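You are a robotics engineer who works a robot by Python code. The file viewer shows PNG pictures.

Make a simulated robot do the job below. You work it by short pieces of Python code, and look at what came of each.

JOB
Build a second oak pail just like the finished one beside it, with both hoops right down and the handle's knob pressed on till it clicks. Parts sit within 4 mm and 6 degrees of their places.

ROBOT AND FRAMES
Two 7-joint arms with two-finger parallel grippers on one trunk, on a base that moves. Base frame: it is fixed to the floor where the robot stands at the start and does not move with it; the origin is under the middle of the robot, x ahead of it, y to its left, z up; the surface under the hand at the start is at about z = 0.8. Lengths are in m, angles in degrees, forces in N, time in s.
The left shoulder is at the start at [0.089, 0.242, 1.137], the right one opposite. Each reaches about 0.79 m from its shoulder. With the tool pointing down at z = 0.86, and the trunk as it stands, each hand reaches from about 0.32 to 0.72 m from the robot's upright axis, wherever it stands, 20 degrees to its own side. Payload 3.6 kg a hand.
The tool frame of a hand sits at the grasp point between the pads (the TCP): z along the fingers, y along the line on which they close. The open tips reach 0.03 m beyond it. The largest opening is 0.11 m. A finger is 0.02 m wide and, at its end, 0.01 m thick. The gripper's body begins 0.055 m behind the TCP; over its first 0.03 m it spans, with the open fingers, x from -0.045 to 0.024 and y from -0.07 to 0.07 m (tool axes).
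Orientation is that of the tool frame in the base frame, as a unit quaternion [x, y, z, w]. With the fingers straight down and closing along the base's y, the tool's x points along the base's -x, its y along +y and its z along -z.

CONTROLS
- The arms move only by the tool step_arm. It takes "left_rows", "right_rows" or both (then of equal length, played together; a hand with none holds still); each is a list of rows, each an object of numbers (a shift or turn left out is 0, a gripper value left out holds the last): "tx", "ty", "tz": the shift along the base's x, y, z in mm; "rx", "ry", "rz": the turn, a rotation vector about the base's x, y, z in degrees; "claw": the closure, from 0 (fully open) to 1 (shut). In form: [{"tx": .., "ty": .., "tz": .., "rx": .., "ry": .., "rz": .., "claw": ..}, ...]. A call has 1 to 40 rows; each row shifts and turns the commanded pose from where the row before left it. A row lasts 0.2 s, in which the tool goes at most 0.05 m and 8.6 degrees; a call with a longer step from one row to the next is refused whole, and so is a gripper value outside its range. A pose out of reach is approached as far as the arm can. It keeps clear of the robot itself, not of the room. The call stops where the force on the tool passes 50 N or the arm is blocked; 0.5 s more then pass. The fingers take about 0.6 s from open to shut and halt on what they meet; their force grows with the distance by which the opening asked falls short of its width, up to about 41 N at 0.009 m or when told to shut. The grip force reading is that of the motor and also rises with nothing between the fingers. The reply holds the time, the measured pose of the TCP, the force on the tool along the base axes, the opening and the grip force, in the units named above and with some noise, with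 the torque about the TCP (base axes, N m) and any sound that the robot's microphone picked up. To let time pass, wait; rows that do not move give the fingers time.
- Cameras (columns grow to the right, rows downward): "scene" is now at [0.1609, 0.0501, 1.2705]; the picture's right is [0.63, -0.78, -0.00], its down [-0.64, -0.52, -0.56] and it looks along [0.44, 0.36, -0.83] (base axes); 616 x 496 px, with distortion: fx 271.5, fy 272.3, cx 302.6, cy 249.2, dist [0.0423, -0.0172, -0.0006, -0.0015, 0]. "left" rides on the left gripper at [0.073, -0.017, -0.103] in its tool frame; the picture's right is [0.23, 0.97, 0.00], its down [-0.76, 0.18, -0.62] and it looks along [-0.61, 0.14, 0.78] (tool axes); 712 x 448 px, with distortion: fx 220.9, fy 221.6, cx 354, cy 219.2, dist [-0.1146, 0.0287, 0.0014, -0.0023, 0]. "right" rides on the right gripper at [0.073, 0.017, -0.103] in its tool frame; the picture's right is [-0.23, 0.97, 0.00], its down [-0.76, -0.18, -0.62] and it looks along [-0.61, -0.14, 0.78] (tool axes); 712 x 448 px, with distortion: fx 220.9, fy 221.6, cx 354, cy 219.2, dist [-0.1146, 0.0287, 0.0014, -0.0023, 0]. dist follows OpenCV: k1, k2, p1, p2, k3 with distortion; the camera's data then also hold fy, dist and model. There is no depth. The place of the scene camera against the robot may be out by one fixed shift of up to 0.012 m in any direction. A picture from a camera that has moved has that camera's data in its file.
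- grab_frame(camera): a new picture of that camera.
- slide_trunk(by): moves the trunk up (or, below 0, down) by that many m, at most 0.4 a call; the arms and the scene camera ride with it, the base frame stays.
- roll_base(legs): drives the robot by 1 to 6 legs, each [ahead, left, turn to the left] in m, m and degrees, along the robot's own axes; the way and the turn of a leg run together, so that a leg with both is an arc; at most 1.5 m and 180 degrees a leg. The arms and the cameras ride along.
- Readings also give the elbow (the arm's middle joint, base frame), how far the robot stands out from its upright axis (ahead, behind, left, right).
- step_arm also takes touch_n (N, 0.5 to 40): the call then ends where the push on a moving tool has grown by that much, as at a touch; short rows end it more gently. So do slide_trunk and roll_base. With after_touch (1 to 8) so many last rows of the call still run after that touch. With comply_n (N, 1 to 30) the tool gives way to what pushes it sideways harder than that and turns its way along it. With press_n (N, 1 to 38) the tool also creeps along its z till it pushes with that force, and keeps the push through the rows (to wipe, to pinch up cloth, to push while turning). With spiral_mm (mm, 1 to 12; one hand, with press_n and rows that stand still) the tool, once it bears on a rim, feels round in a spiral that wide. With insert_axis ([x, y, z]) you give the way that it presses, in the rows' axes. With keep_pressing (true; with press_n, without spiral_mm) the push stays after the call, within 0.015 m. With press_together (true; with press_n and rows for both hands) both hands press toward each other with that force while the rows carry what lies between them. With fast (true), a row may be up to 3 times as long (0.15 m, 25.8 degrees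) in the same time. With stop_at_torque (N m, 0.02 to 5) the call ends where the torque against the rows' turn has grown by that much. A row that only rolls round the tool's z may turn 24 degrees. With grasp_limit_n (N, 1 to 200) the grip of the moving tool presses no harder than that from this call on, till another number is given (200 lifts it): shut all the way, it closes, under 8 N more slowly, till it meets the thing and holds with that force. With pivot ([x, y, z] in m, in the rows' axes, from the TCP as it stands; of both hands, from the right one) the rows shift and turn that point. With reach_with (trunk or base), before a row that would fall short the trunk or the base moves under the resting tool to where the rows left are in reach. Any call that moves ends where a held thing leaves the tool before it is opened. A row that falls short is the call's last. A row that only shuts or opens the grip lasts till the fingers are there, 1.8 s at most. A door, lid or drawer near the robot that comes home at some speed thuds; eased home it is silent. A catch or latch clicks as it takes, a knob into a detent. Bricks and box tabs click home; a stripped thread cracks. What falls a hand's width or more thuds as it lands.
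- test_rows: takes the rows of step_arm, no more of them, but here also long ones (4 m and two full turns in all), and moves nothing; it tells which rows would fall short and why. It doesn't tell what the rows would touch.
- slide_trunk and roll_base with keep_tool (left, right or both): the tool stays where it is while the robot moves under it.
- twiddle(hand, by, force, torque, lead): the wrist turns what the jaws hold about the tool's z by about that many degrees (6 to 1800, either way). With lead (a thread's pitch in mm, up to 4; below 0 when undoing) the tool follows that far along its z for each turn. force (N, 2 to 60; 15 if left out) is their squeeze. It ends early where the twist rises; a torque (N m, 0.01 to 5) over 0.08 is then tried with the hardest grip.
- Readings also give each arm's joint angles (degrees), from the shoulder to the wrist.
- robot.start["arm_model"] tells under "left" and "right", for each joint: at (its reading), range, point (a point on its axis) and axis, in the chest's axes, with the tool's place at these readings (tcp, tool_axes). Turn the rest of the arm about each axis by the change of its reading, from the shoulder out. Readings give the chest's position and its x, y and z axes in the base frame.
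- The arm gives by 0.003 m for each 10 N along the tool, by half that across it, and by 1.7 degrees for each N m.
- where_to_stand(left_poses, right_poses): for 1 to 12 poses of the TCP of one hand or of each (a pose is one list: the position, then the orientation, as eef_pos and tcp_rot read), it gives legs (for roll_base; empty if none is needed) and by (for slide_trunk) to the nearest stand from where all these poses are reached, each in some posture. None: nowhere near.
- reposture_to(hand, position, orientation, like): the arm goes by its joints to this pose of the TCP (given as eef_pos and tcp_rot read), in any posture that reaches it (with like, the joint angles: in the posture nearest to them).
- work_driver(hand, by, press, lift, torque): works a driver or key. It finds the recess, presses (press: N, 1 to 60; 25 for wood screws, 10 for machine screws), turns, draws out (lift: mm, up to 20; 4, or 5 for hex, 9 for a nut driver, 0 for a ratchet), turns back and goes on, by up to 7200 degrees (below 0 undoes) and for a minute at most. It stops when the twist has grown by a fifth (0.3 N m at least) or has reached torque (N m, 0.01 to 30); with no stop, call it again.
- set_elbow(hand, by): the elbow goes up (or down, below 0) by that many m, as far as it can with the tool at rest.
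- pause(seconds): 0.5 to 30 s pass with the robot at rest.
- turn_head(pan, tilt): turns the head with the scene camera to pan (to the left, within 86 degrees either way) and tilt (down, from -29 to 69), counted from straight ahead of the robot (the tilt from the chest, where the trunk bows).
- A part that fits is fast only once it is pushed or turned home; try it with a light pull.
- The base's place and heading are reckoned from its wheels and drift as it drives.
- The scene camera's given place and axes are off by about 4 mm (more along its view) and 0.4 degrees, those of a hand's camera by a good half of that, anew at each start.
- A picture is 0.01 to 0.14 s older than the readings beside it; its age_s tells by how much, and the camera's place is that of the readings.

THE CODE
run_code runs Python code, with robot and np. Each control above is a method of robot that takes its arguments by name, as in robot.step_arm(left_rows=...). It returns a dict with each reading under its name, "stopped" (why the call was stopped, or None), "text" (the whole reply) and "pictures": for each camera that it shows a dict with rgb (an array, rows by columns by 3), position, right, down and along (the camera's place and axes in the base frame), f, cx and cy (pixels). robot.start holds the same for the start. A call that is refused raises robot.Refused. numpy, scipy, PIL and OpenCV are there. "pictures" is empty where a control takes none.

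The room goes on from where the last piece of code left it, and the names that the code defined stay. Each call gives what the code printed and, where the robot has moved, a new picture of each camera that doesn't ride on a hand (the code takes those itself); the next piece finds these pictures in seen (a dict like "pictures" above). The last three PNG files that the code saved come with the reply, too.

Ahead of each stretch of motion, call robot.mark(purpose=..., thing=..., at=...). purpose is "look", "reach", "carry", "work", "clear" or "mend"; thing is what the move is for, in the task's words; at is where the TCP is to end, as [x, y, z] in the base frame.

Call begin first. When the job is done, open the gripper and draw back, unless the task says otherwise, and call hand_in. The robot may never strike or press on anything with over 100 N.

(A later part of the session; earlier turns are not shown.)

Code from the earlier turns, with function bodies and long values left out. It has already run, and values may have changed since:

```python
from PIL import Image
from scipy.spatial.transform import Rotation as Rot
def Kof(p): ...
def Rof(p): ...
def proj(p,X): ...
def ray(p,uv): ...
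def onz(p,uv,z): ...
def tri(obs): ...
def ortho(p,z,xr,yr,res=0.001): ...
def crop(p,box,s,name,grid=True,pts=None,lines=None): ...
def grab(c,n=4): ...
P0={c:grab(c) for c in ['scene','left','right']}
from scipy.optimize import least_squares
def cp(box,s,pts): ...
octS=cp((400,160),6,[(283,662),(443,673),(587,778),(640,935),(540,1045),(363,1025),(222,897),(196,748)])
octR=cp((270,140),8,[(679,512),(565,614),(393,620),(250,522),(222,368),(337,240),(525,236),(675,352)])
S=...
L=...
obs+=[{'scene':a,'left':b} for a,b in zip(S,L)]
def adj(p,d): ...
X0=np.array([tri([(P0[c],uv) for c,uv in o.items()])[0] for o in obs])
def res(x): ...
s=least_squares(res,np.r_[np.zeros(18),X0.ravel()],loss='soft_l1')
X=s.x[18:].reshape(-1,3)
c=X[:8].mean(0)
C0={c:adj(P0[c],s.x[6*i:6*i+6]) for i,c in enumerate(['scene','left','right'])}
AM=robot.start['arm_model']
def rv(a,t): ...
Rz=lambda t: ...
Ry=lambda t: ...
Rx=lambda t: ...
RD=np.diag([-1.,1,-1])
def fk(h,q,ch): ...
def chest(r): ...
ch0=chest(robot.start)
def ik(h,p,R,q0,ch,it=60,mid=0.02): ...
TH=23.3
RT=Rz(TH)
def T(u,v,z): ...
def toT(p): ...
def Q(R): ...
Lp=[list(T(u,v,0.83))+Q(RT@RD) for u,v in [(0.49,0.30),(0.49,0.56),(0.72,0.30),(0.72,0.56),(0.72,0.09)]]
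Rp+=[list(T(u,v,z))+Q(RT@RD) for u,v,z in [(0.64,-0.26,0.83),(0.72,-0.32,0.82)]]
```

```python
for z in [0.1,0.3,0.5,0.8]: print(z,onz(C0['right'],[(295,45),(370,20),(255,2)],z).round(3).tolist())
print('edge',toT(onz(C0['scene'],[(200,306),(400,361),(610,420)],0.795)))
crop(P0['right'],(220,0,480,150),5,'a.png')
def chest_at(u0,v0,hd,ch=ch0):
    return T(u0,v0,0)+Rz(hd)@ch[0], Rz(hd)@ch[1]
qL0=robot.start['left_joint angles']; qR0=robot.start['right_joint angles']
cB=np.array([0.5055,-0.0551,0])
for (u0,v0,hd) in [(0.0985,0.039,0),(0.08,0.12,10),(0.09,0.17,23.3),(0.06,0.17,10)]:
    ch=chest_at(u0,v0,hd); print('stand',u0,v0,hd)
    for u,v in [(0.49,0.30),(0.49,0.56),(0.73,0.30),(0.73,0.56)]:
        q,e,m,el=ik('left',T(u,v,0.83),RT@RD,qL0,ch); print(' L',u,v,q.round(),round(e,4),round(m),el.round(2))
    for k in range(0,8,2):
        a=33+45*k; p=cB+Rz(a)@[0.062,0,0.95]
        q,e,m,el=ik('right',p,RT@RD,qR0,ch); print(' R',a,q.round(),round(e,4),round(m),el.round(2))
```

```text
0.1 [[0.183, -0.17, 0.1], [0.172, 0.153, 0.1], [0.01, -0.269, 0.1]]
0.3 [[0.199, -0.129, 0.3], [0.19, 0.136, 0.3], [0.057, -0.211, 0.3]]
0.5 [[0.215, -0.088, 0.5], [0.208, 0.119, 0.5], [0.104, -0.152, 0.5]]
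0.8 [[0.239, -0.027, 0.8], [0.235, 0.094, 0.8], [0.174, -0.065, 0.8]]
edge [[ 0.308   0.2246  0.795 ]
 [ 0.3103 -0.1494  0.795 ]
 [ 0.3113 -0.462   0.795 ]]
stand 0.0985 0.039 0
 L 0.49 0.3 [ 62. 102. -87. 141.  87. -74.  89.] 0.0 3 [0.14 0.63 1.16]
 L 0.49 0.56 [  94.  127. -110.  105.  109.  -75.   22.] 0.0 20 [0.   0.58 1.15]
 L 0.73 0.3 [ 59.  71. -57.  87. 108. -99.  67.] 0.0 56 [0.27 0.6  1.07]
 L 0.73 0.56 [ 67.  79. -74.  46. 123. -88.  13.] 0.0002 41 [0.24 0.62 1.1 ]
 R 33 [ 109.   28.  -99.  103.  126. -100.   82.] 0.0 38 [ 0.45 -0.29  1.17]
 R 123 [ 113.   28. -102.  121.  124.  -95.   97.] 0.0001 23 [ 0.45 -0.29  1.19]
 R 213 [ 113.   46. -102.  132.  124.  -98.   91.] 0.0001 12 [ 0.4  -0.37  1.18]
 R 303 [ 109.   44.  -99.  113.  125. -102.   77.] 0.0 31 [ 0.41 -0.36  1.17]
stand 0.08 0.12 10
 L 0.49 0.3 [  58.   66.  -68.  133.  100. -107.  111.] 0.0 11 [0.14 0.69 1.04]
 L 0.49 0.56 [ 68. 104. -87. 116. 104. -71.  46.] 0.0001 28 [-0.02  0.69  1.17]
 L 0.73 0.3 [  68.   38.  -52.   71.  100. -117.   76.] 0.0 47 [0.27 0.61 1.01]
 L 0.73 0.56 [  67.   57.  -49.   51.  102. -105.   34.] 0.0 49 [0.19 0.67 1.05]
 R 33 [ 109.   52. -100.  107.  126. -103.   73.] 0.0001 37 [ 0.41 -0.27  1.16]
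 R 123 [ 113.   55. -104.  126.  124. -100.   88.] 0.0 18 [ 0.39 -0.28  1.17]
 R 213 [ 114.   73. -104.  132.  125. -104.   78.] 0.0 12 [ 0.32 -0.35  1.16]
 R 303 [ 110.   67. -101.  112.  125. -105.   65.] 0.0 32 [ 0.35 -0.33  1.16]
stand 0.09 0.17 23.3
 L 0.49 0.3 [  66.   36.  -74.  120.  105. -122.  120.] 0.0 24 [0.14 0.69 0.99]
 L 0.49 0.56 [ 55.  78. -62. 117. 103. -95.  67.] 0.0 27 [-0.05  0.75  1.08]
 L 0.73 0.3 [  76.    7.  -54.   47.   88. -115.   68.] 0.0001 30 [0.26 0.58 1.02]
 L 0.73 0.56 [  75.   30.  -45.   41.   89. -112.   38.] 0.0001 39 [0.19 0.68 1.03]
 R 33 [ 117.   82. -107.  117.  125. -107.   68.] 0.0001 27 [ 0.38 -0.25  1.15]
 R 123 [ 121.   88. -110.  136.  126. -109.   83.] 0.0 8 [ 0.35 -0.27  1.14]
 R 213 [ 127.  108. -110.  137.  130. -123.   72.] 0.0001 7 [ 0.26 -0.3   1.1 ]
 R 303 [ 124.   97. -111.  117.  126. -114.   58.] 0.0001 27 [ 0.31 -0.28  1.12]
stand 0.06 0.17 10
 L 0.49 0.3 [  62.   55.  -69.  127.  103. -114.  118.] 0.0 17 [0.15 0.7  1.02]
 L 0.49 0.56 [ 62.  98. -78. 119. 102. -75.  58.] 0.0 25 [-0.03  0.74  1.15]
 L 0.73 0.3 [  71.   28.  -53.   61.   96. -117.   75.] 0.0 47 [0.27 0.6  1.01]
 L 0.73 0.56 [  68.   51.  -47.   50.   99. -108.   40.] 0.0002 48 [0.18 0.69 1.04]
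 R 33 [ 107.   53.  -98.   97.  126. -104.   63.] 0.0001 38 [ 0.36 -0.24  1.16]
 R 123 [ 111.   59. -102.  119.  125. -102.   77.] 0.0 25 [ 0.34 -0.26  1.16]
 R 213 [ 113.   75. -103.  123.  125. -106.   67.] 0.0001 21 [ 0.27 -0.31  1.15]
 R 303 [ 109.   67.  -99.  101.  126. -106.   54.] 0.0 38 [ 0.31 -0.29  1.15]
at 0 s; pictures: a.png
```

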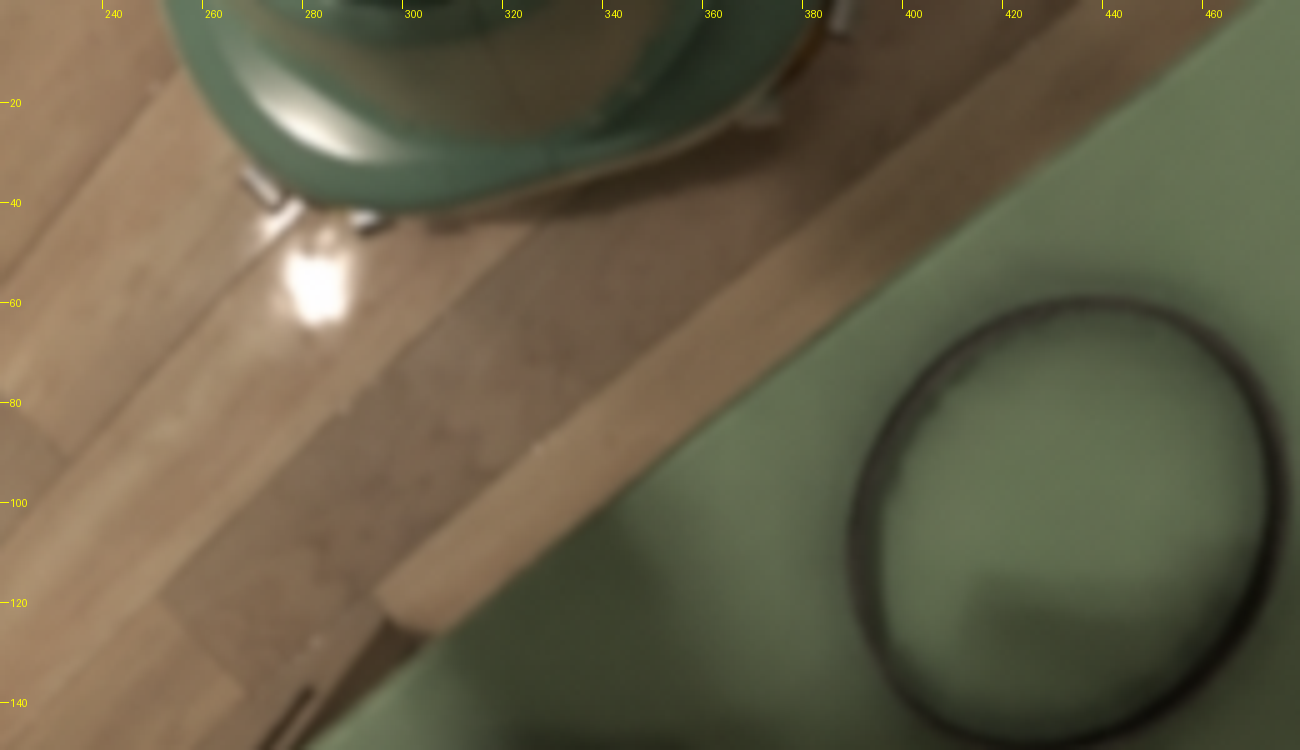

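```python
Xp,_=tri([(C0['scene'],(106,148)),(C0['left'],(602,162))]); print('poster',toT(Xp))
robot.mark(purpose='reach',thing='staves',at=[0.283,0.667,1.076])
r=robot.roll_base(legs=[[0.007,0.178,11.8]]); print(r['text'])
robot.mark(purpose='look',thing='pail parts',at=list(r['left_eef_pos']))
r=robot.turn_head(pan=8,tilt=55); print(r['text'])
last=r
P1={c:grab(c) for c in ['scene','left','right']}
for c in P1: crop(P1[c],(0,0,P1[c]['rgb'].shape[1],P1[c]['rgb'].shape[0]),2,c+'.png',grid=False)
```

```text
poster [0.7153 0.7682 0.7504]
t: 2.3
left_eef_pos: [0.2851, 0.6643, 1.0751]
left_tcp_rot: [-0.104, 0.995, 0.0, 0.0]
left_ft_force: [-0.5, 0.5, -0.4]
left_torque: [-0.03, -0.04, -0.02]
left_grip_width: 0.1102
left_gripper_force: 0.1
left_joint angles: [93.2, 81.1, -56.0, 115.3, 163.9, -151.6, 99.4]
left_elbow: [0.0397, 0.7428, 1.1431]
right_eef_pos: [0.3203, 0.2911, 1.1219]
right_tcp_rot: [-0.103, 0.995, 0.0, 0.0]
right_ft_force: [-0.4, 0.0, 0.6]
right_torque: [0.03, 0.01, 0.01]
right_grip_width: 0.1101
right_gripper_force: 0.0
right_joint angles: [140.3, 5.9, -94.9, 102.3, 158.6, -98.8, 122.3]
right_elbow: [0.3676, 0.0035, 1.3332]
trunk travel left (down, up): [-0.254, 0.509]
robot x, y, heading: [-0.0057, 0.1763, 11.8]
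stands out: [0.441, 0.299, 0.614, 0.308]
chest position: [0.0579, 0.1918, 1.1409]
chest axes: [[0.9603, 0.2022, -0.1924], [-0.2061, 0.9785, 0.0001], [0.1883, 0.0396, 0.9813]]
head pan, tilt: [39.1, 55.6]
t: 3.6
left_eef_pos: [0.2852, 0.6644, 1.0749]
left_tcp_rot: [-0.103, 0.995, 0.0, 0.0]
left_ft_force: [0.2, -0.2, 0.0]
left_torque: [-0.03, 0.04, -0.03]
left_grip_width: 0.1102
left_gripper_force: 0.1
left_joint angles: [93.2, 81.1, -56.0, 115.3, 163.9, -151.6, 99.4]
left_elbow: [0.0397, 0.7428, 1.1431]
right_eef_pos: [0.3203, 0.2913, 1.1219]
right_tcp_rot: [-0.103, 0.995, 0.0, 0.0]
right_ft_force: [0.3, 0.0, 0.2]
right_torque: [0.0, -0.01, -0.01]
right_grip_width: 0.1101
right_gripper_force: 0.1
right_joint angles: [140.3, 5.9, -94.9, 102.3, 158.6, -98.8, 122.3]
right_elbow: [0.3676, 0.0035, 1.3332]
trunk travel left (down, up): [-0.254, 0.509]
robot x, y, heading: [-0.0057, 0.1762, 11.8]
stands out: [0.442, 0.299, 0.614, 0.308]
chest position: [0.0579, 0.192, 1.1409]
chest axes: [[0.9602, 0.2022, -0.1925], [-0.2061, 0.9785, -0.0002], [0.1883, 0.0399, 0.9813]]
head pan, tilt: [8.0, 55.1]
at 4 s; pictures: scene, scene.png, left.png, right.png
```

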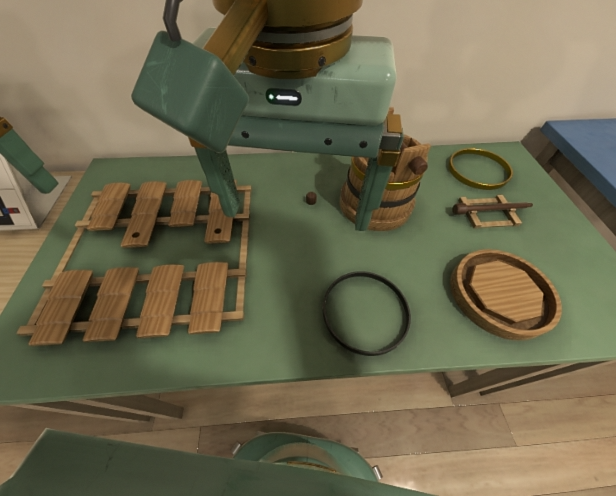

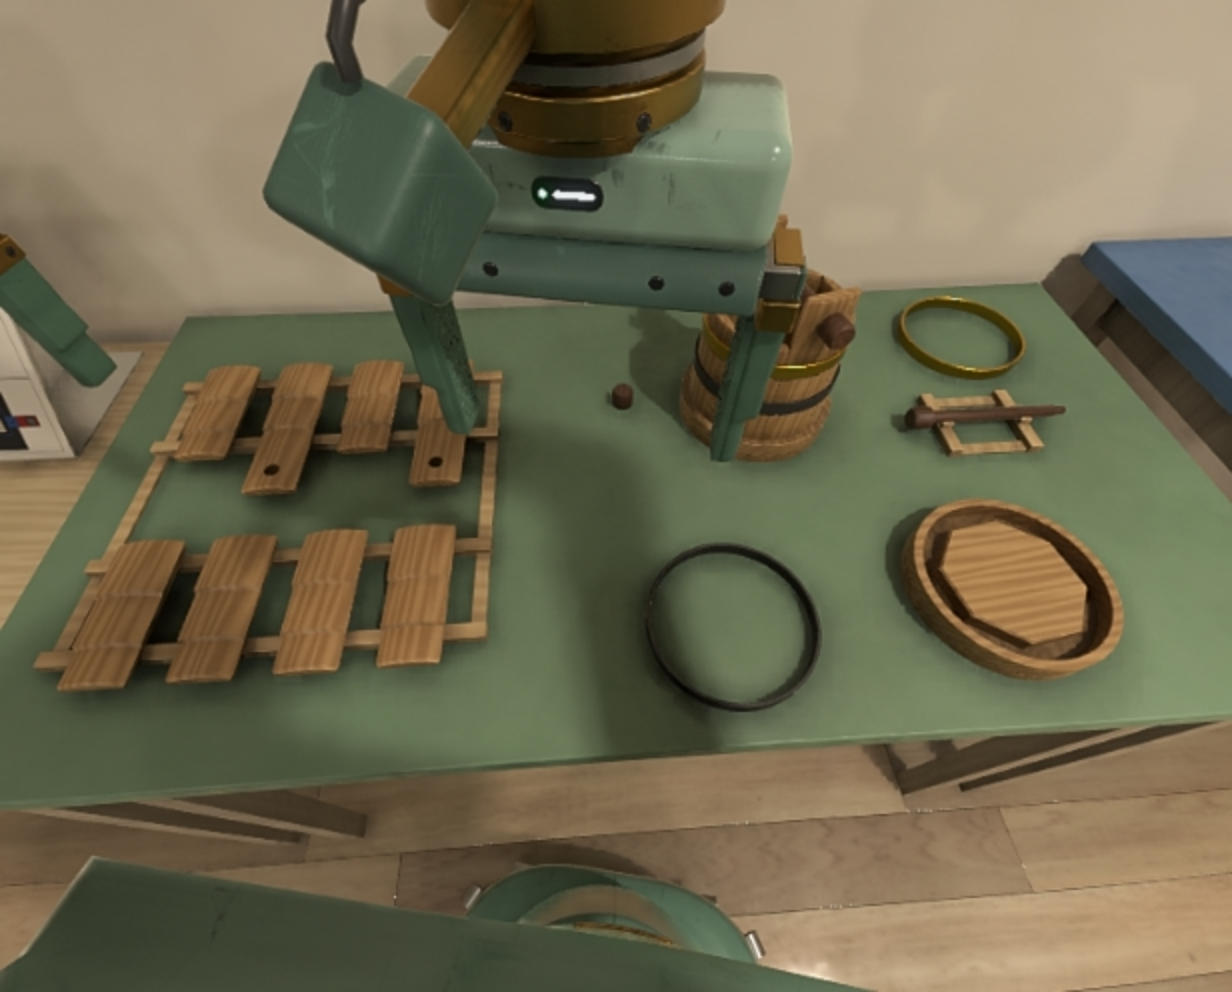

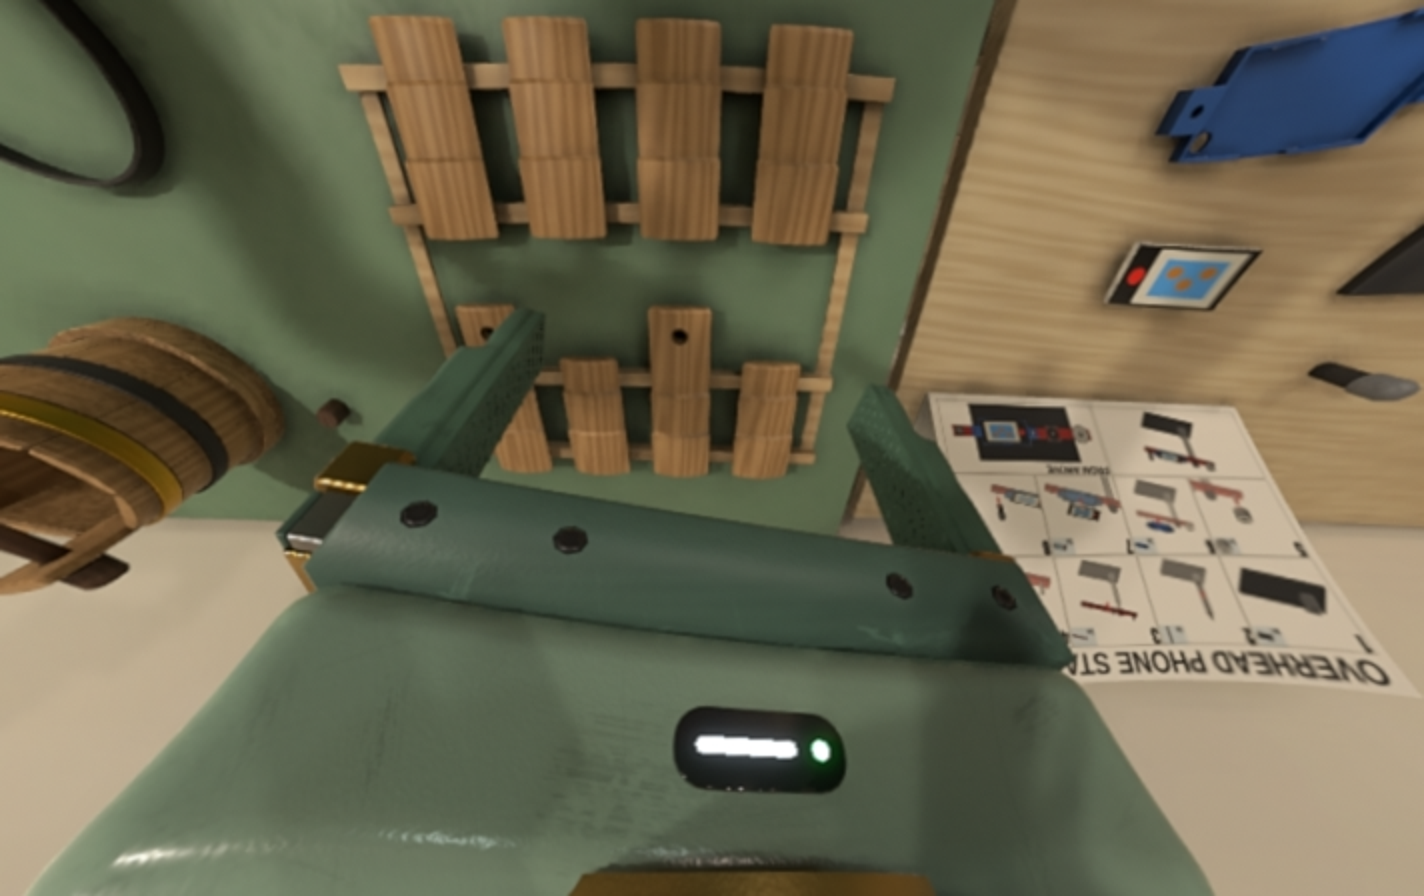

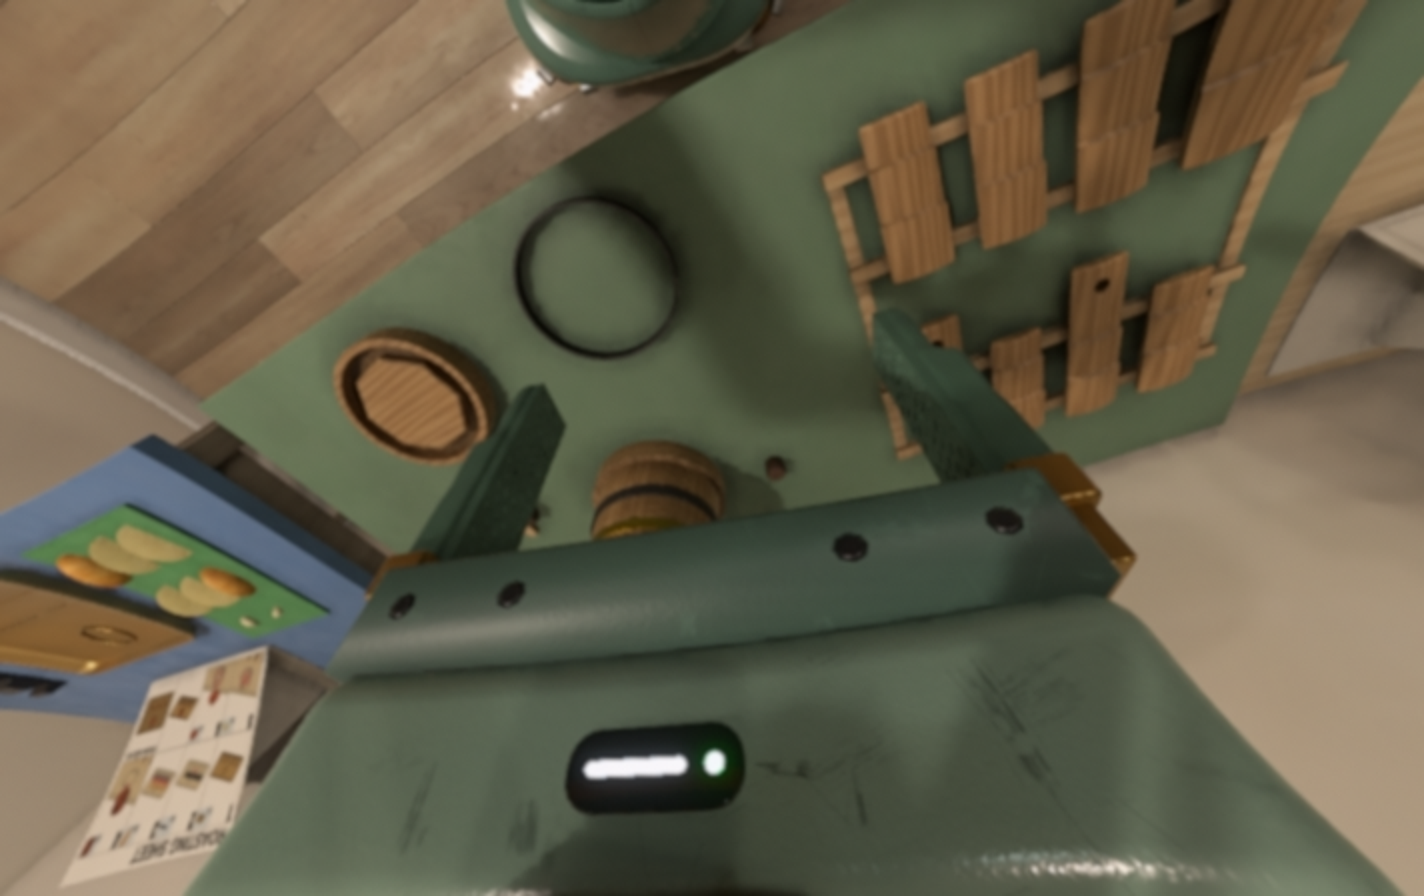

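```python
crop(P1['left'],(160,0,460,250),5,'a.png')
crop(P1['scene'],(10,170,260,355),6,'b.png')
crop(P1['right'],(400,0,690,240),5,'c.png')
```

```text
at 4 s; pictures: a.png, b.png, c.png
```

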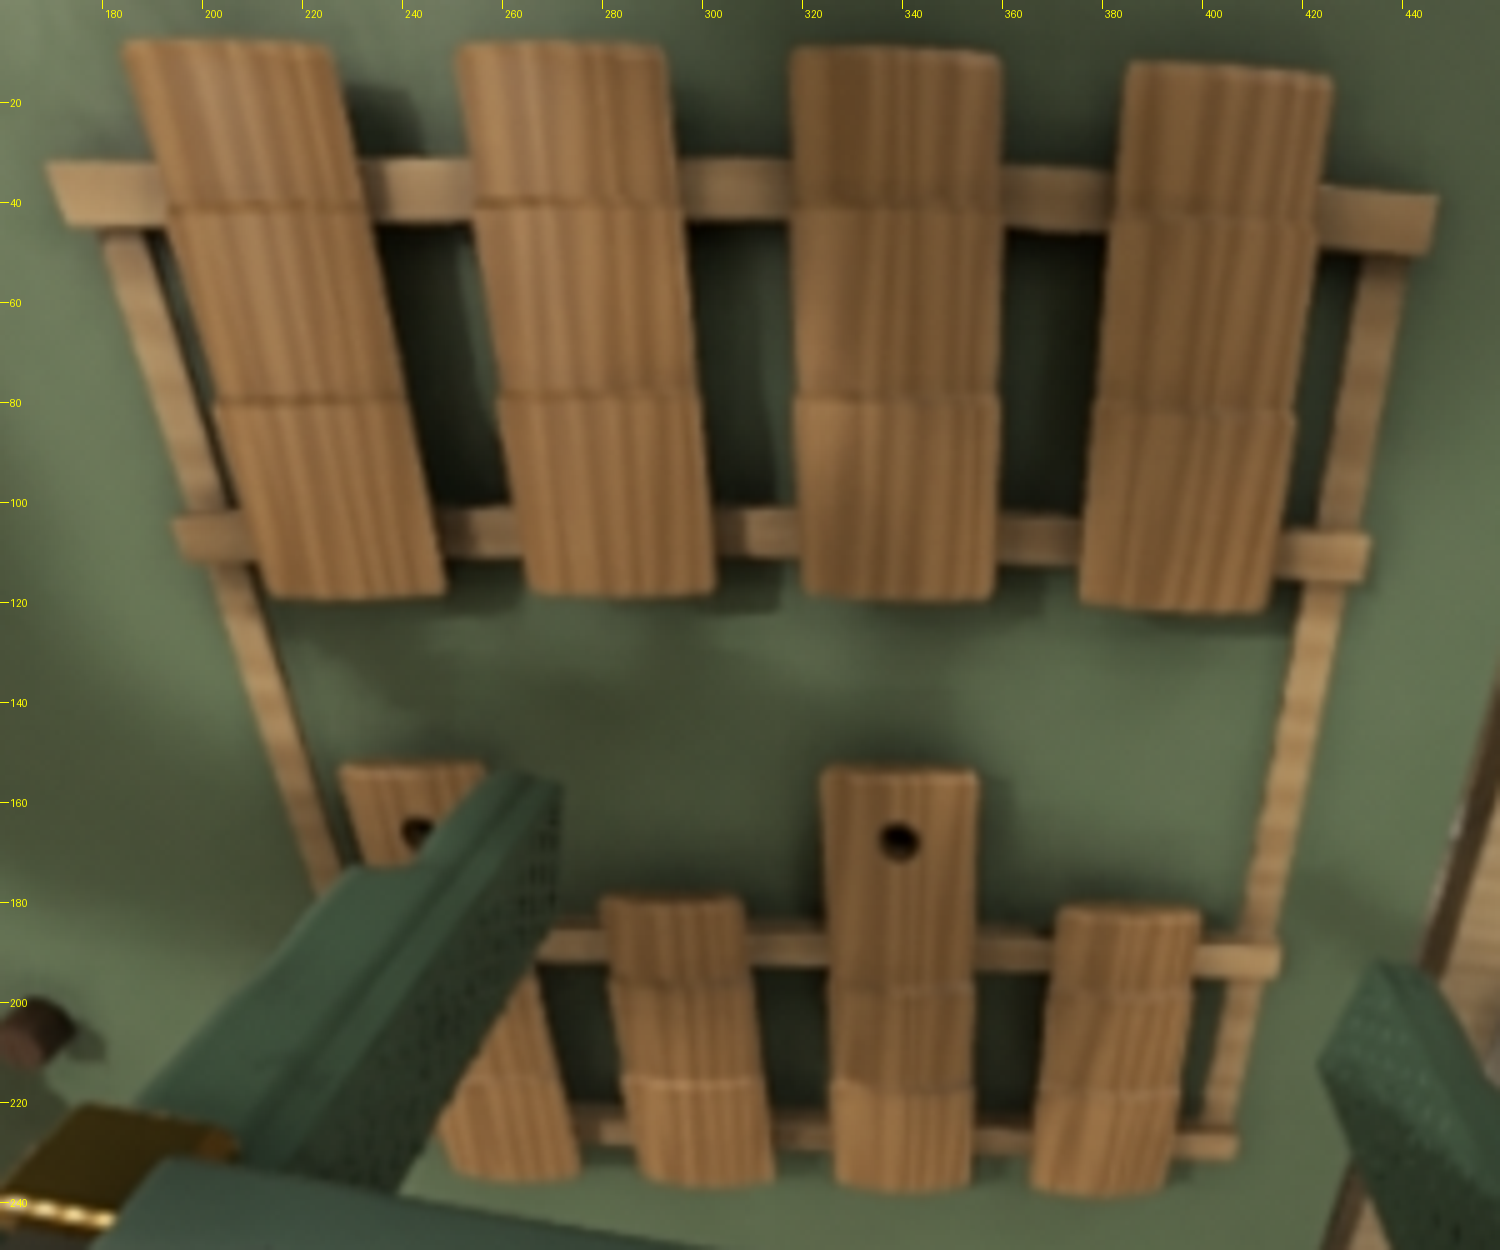

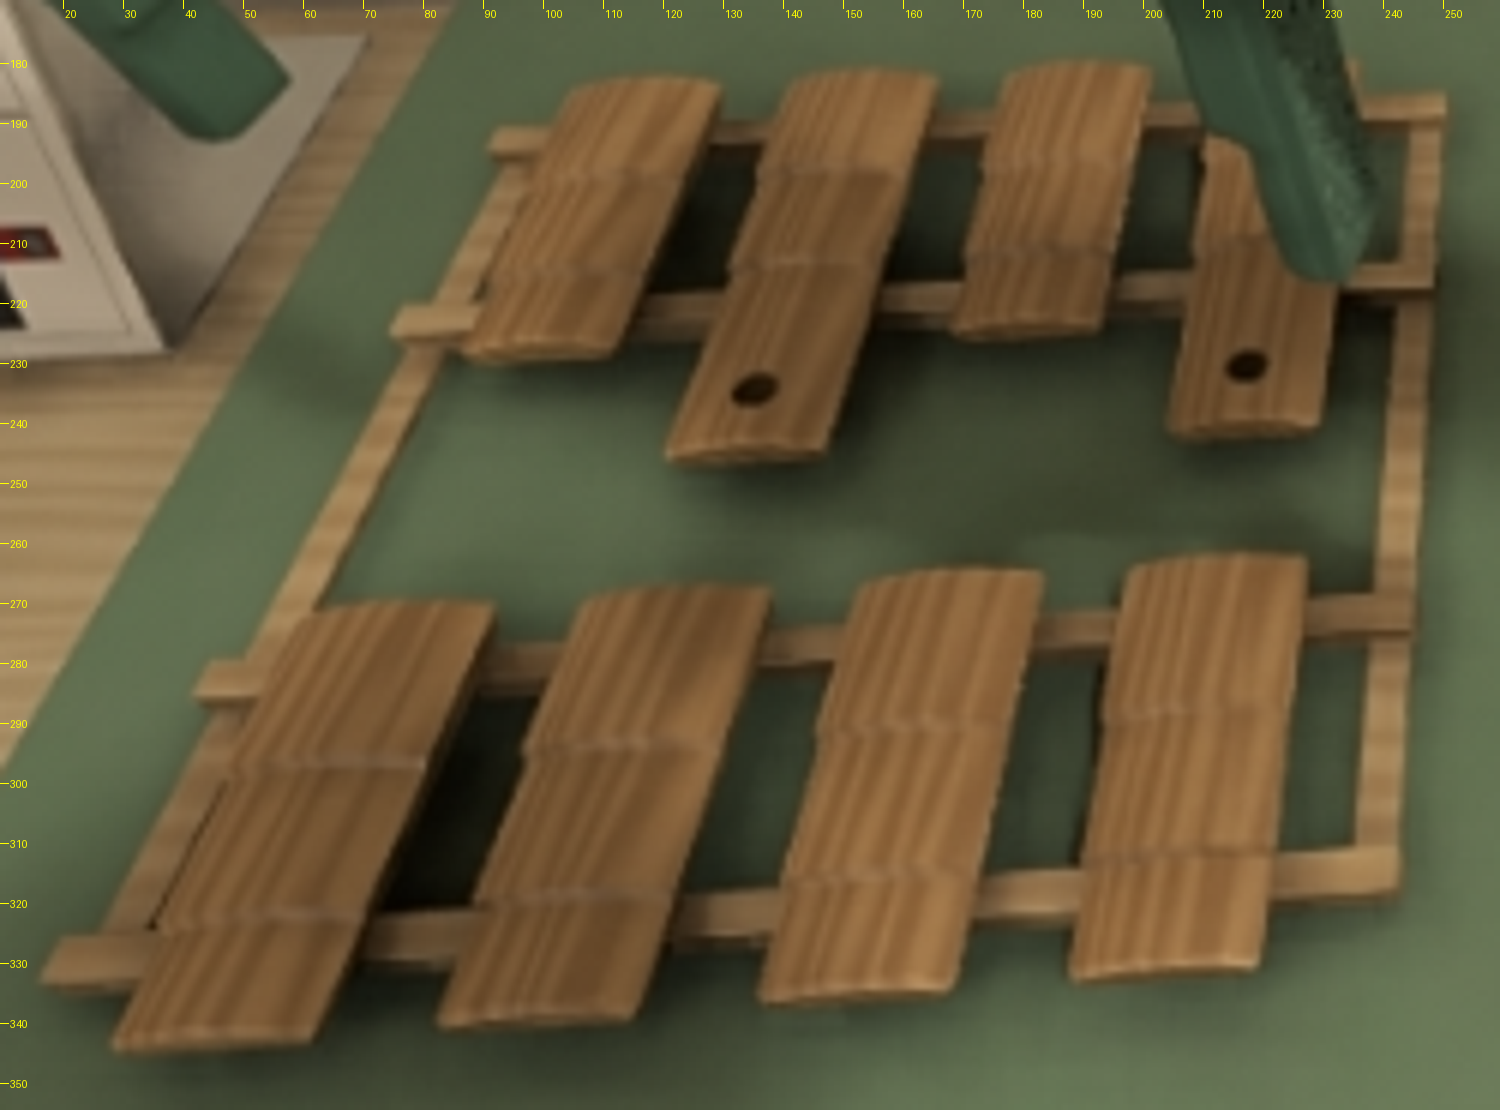

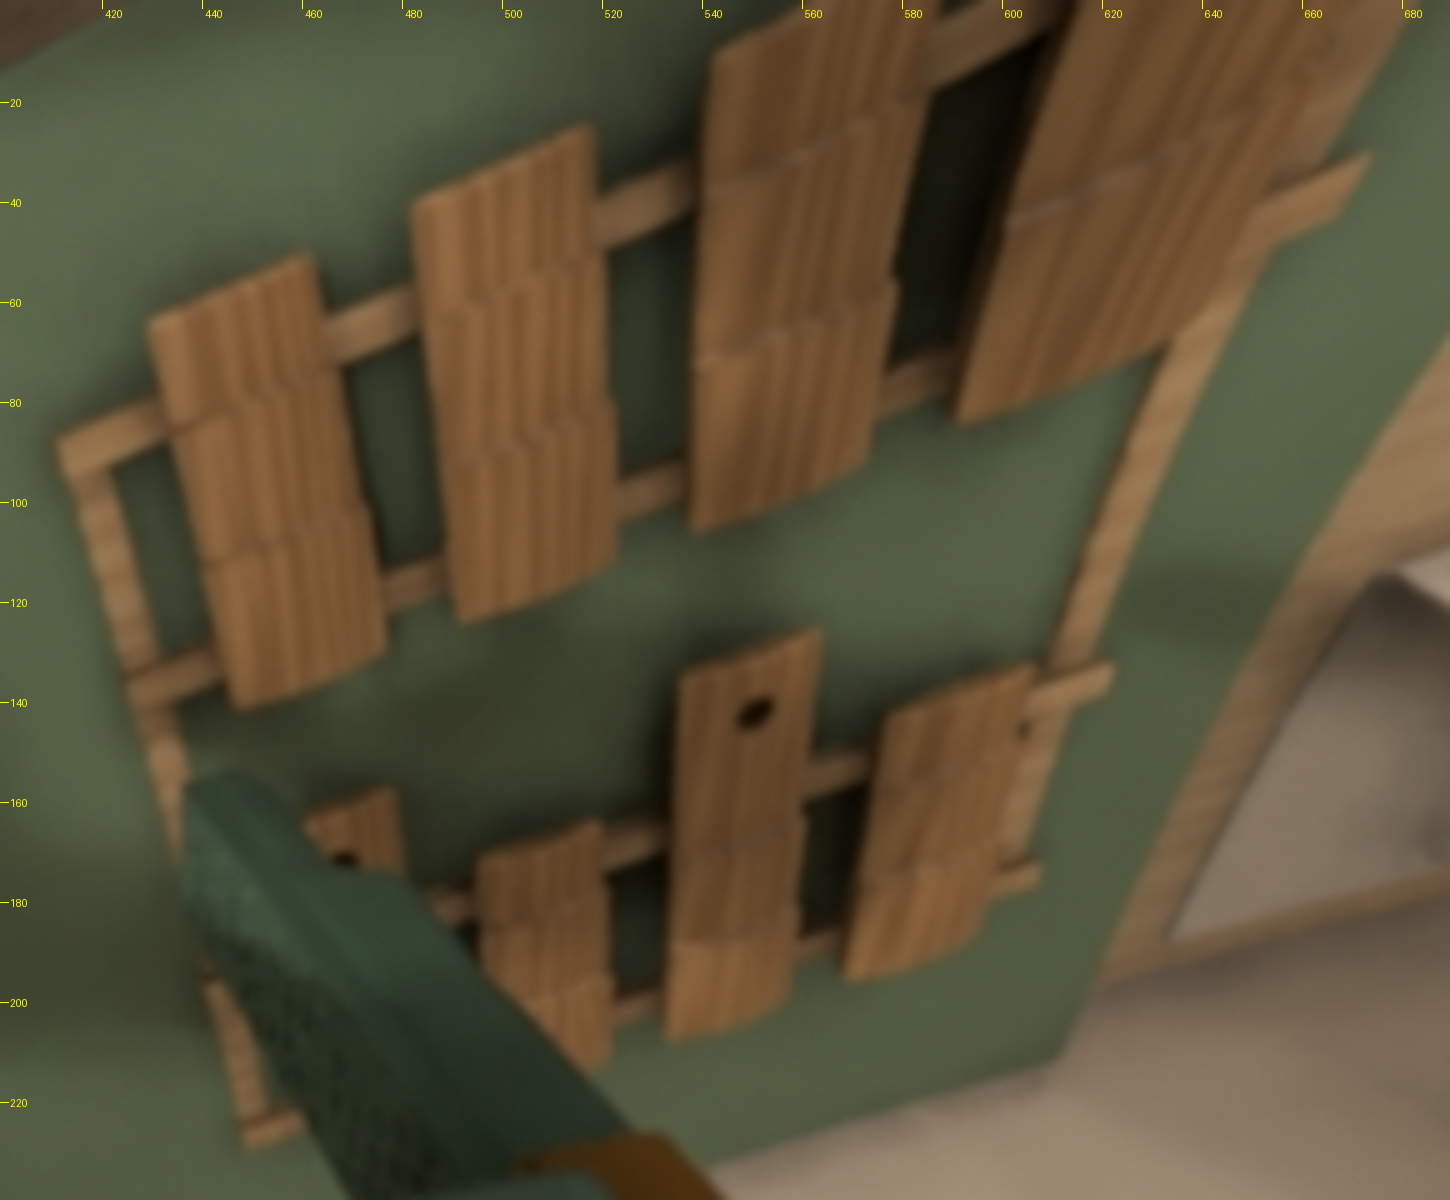

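```python
crop(P1['scene'],(440,240,570,345),9,'a.png')
crop(P1['right'],(158,155,258,240),10,'b.png')
a=crop(P1['left'],(0,150,180,310),5,'c.png'); b=crop(P1['scene'],(330,95,440,240),6,'c.png')
def cat(ims,name):
    W=sum(i.width for i in ims); H=max(i.height for i in ims); o=Image.new('RGB',(W,H)); x=0
    for i in ims: o.paste(i,(x,0)); x+=i.width
    o.save(name)
cat([a,b],'c.png')
```

```text
at 4 s; pictures: a.png, b.png, c.png
```

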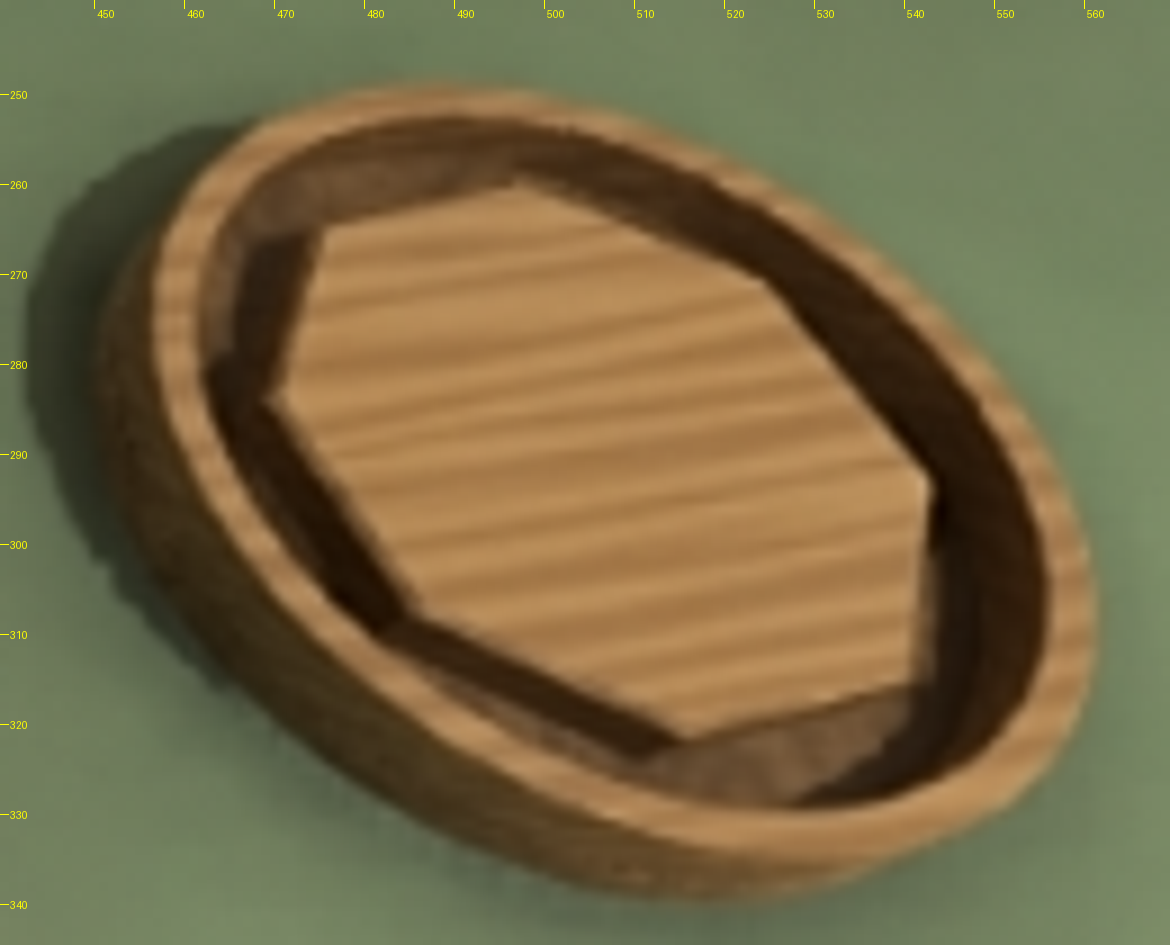

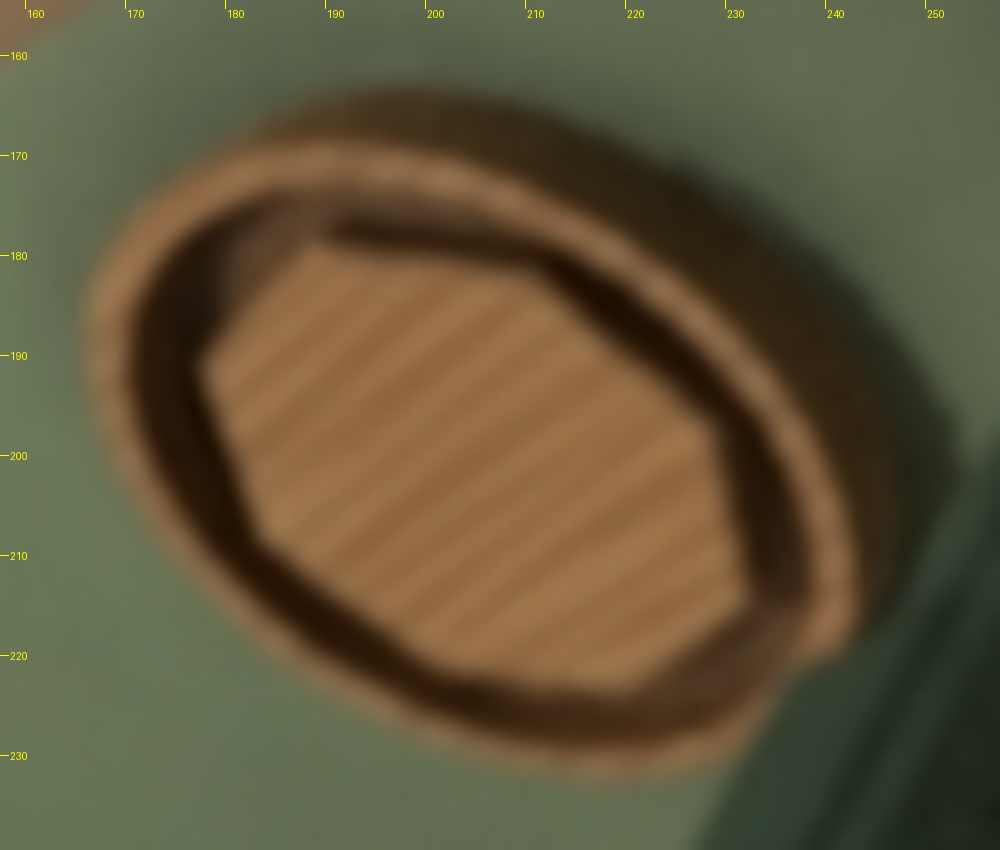

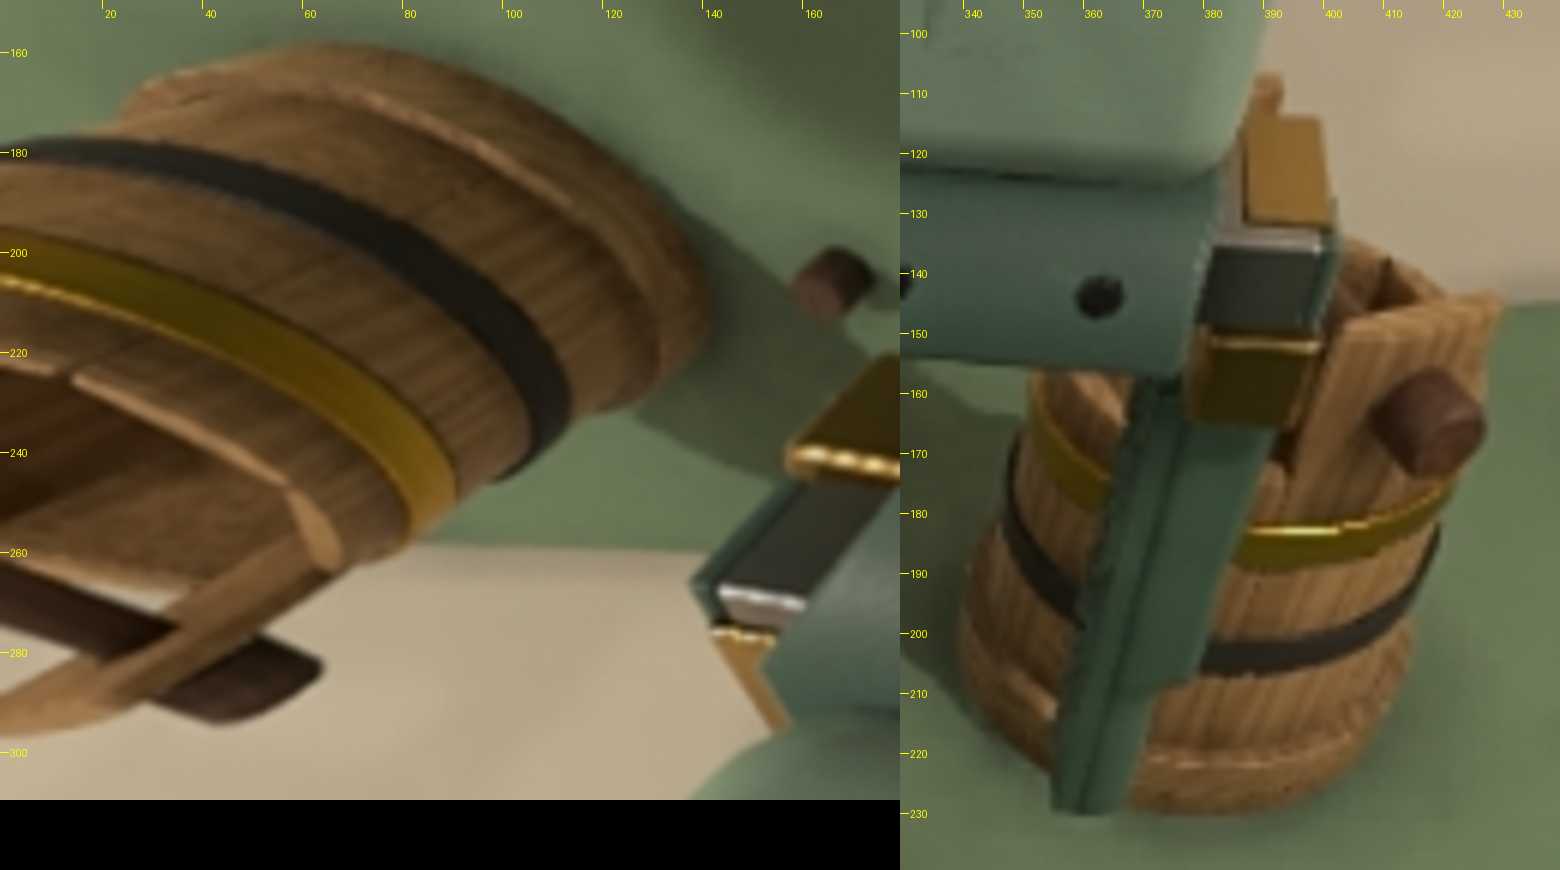

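```python
VIEWS={}  # name -> (pic, cam, stand)
for c in P0: VIEWS[c+'0']=(P0[c],c,0); VIEWS[c+'1']=(P1[c],c,1)
OBS=[]
def add(view,box,s,d,sig=0.5):
    for k,xy in d.items(): OBS.append((view,k,np.array(cp(box,s,[xy])[0]),sig))
def st(n,**kw): return {n+k:v for k,v in kw.items()}
add('left1',(160,0),5,{**st('F0',tr=(122,42),tl=(327,45),br=(270,597),bl=(447,594)),**st('F1',tr=(454,45),tl=(664,45),br=(529,594),bl=(717,594)),**st('F2',tr=(790,47),tl=(1001,54),br=(804,596),bl=(993,600)),**st('F3',tr=(1127,61),tl=(1334,75),br=(1079,602),bl=(1265,611)),**st('B0',tr=(338,765),bl=(582,1177)),**st('B1',tr=(599,898),tl=(742,899),br=(645,1180),bl=(776,1182)),**st('B2',tr=(820,768),tl=(980,771),br=(836,1186),bl=(970,1187),h=(898,842)),**st('B3',tr=(1057,906),tl=(1201,910),br=(1030,1190),bl=(1162,1191))})
add('scene1',(10,170),6,{**st('F0',tr=(1258,966),tl=(1070,978),br=(1307,556),bl=(1128,567)),**st('F1',tr=(952,990),tl=(758,1000),br=(1045,571),bl=(858,583)),**st('F2',tr=(634,1015),tl=(438,1024),br=(773,590),bl=(583,599)),**st('F3',tr=(311,1040),tl=(111,1049),br=(497,605),bl=(308,613)),**st('B0',tr=(1319,428),tl=(1167,431),h=(1246,366)),**st('B1',tr=(1101,328),tl=(951,333),br=(1152,67),bl=(1005,74)),**st('B2',tr=(826,450),tl=(665,457),br=(939,76),bl=(790,83),h=(755,389)),**st('B3',tr=(612,353),tl=(463,354),br=(723,86),bl=(572,92))})
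add('right1',(400,0),5,{**st('F0',tr=(148,321),tl=(311,252),br=(235,711),bl=(388,652)),**st('F1',tr=(411,205),tl=(593,121),br=(458,624),bl=(619,562)),**st('F2',tr=(713,53),br=(690,534),bl=(868,462)),**st('B1',tr=(476,858),tl=(602,818)),**st('B2',tr=(680,674),tl=(822,625),br=(665,1042),bl=(788,1000),h=(755,713)),**st('B3',tr=(886,712),tl=(1036,661),br=(842,981),bl=(975,942))},0.7)
add('scene0',(55,110),6,{**st('B0',h=(1041,420),tr=(1080,489),tl=(960,463),br=(1243,205)),**st('B2',h=(668,344),tr=(704,407),tl=(587,382),br=(906,143)),**st('F0',tr=(846,869),tl=(705,831),br=(1016,578)),**st('F1',tr=(616,819),tl=(484,781),br=(812,533)),**st('F2',tr=(399,763),tl=(274,727),br=(617,488)),**st('F3',tr=(187,713),tl=(66,678),br=(427,447))})
add('left0',(340,0),4,{**st('B0',h=(263,654),tr=(196,606),tl=(321,589),br=(218,936),bl=(328,926)),**st('B2',h=(648,603),tr=(593,551),tl=(712,538),br=(532,895)),**st('F0',br=(180,466),bl=(330,443),tr=(139,34)),**st('F1',br=(402,435),bl=(550,414)),**st('F2',br=(621,408),bl=(766,388)),**st('F3',br=(836,380))})
on=['o%d'%i for i in range(8)]
add('scene0',(400,160),6,dict(zip(on,[(283,662),(443,673),(587,778),(640,935),(540,1045),(363,1025),(222,897),(196,748)])))
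add('right0',(270,140),8,dict(zip(on,[(679,512),(565,614),(393,620),(250,522),(222,368),(337,240),(525,236),(675,352)])),0.7)
add('scene1',(440,240),9,dict(zip(on,[(327,231),(520,184),(765,285),(931,483),(912,680),(690,741),(425,610),(284,400)])))
add('right1',(158,155),10,dict(zip(on,[(752,603),(630,690),(440,672),(260,540),(200,368),(318,247),(535,275),(712,432)])),0.7)
CAMS=['scene','left','right']
CAL={c:np.zeros(6) for c in CAMS}; CAL['shift']=np.zeros(3)
PIV=np.array([0.45,0.2,0])
def cal(p,c,CAL_=None,dr=None,hd=11.8):
    C=CAL_ or CAL; d=C[c]; q=dict(p); R=Rof(p).T
    pos=p['position']+R@d[:3]; R=R@Rot.from_rotvec(d[3:]).as_matrix()
    if c=='scene': pos=pos+Rz(hd)@C['shift']
    if dr is not None:
        Rd=Rz(np.degrees(dr[2])); pos=Rd@(pos-PIV)+PIV+[dr[0],dr[1],0]; R=Rd@R
    q['position']=pos; q['right'],q['down'],q['along']=R.T
    return q
def BA(extra=None):
    names=sorted({o[1] for o in OBS if not (o[1][0]=='o' and len(o[1])==2)}); names=[n for n in names if sum(o[1]==n for o in OBS)>1]
    X0=np.array([tri([(VIEWS[o[0]][0],o[2]) for o in OBS if o[1]==n])[0] for n in names])
    vs=list(VIEWS); nv=len(vs)
    byv={v:[o for o in OBS if o[0]==v and (o[1] in names or o[1] in on)] for v in vs}
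    def unpack(x):
        C={c:x[6*i:6*i+6] for i,c in enumerate(CAMS)}; C['shift']=x[18:21]; dr=x[21:24]; oc=x[24:29]; pv=x[29:29+6*nv].reshape(nv,6)
        X=dict(zip(names,x[29+6*nv:].reshape(-1,3)))
        for i in range(8): X['o%d'%i]=oc[:3]+Rz(oc[4]-45*i)@[oc[3],0,0]
        return C,dr,oc,pv,X
    def res(x):
        C,dr,oc,pv,X=unpack(x); r=[]
        for j,v in enumerate(vs):
            if not byv[v]: continue
            p,c,sd=VIEWS[v]; q=adj(cal(p,c,C,dr if sd==0 else None,0.2 if sd==0 else 11.8),pv[j])
            uv=proj(q,[X[o[1]] for o in byv[v]]); r.append(((uv-[o[2] for o in byv[v]])/np.array([o[3] for o in byv[v]])[:,None]).ravel())
        r+=[C['scene']/[.003,.003,.005,.005,.005,.005],C['left']/[.0015,.0015,.0025,.003,.003,.003],C['right']/[.0015,.0015,.0025,.003,.003,.003],C['shift']/.006,dr/[.005,.005,.01],(pv/[.0003,.0003,.0003,.0007,.0007,.0007]).ravel()]
        if extra: r.append(np.array(extra(X)))
        return np.concatenate(r)
    x0=np.r_[np.zeros(24),0.5055,-0.0551,0.824,0.0636,55.5,np.zeros(6*nv),X0.ravel()]
    s=least_squares(res,x0,loss='soft_l1',x_scale='jac',max_nfev=40)
    print('rms',np.sqrt(np.mean(s.fun**2)))
    return unpack(s.x)
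C,DR0,OC,pv,XP=BA(); CAL.update(C); print(C,DR0,OC)
for n in ['F0','F1','F2','F3','B0','B1','B2','B3']:
    print(n,[toT(XP[n+k]).round(4).tolist() for k in ['tr','tl','br','bl','h'] if n+k in XP])
```

```text
rms 0.5345530200828993
{'scene': array([-0.0025, -0.    , -0.0063,  0.0021,  0.0014,  0.0018]), 'left': array([ 0.0002, -0.0003,  0.    ,  0.0026,  0.0002, -0.003 ]), 'right': array([ 0.0001,  0.    ,  0.0005, -0.0002,  0.    ,  0.0036]), 'shift': array([ 0.0015, -0.0033,  0.0083])} [0.0014 0.0017 0.0049] [ 0.5073 -0.0526  0.8257  0.0631 56.1522]
F0 [[0.4015, 0.2762, 0.815], [0.4014, 0.3291, 0.8163], [0.5366, 0.2741, 0.822], [0.5365, 0.3324, 0.8213]]
F1 [[0.4007, 0.3616, 0.815], [0.4009, 0.415, 0.8156], [0.5364, 0.3594, 0.8225], [0.5361, 0.4183, 0.8216]]
F2 [[0.4, 0.4474, 0.8155], [0.4006, 0.5001, 0.8156], [0.5364, 0.4453, 0.8218], [0.5356, 0.5037, 0.8218]]
F3 [[0.3995, 0.5331, 0.8151], [0.3999, 0.5859, 0.8155], [0.5354, 0.5302, 0.8222], [0.5357, 0.5888, 0.8205]]
B0 [[0.5961, 0.2763, 0.8145], [0.5975, 0.3303, 0.8134], [0.7794, 0.2735, 0.8233], [0.7815, 0.3332, 0.8232], [0.6192, 0.3025, 0.8232]]
B1 [[0.6474, 0.3618, 0.8143], [0.6467, 0.4155, 0.8155], [0.7832, 0.3606, 0.8212], [0.7808, 0.4191, 0.8224]]
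B2 [[0.5953, 0.4469, 0.8151], [0.596, 0.5015, 0.8141], [0.7814, 0.4455, 0.8219], [0.7804, 0.5042, 0.8223], [0.6192, 0.4737, 0.8218]]
B3 [[0.6441, 0.532, 0.8169], [0.6453, 0.5854, 0.8161], [0.7813, 0.5307, 0.8215], [0.7806, 0.5892, 0.8218]]
at 4 s; pictures: none, as the robot has not moved
```

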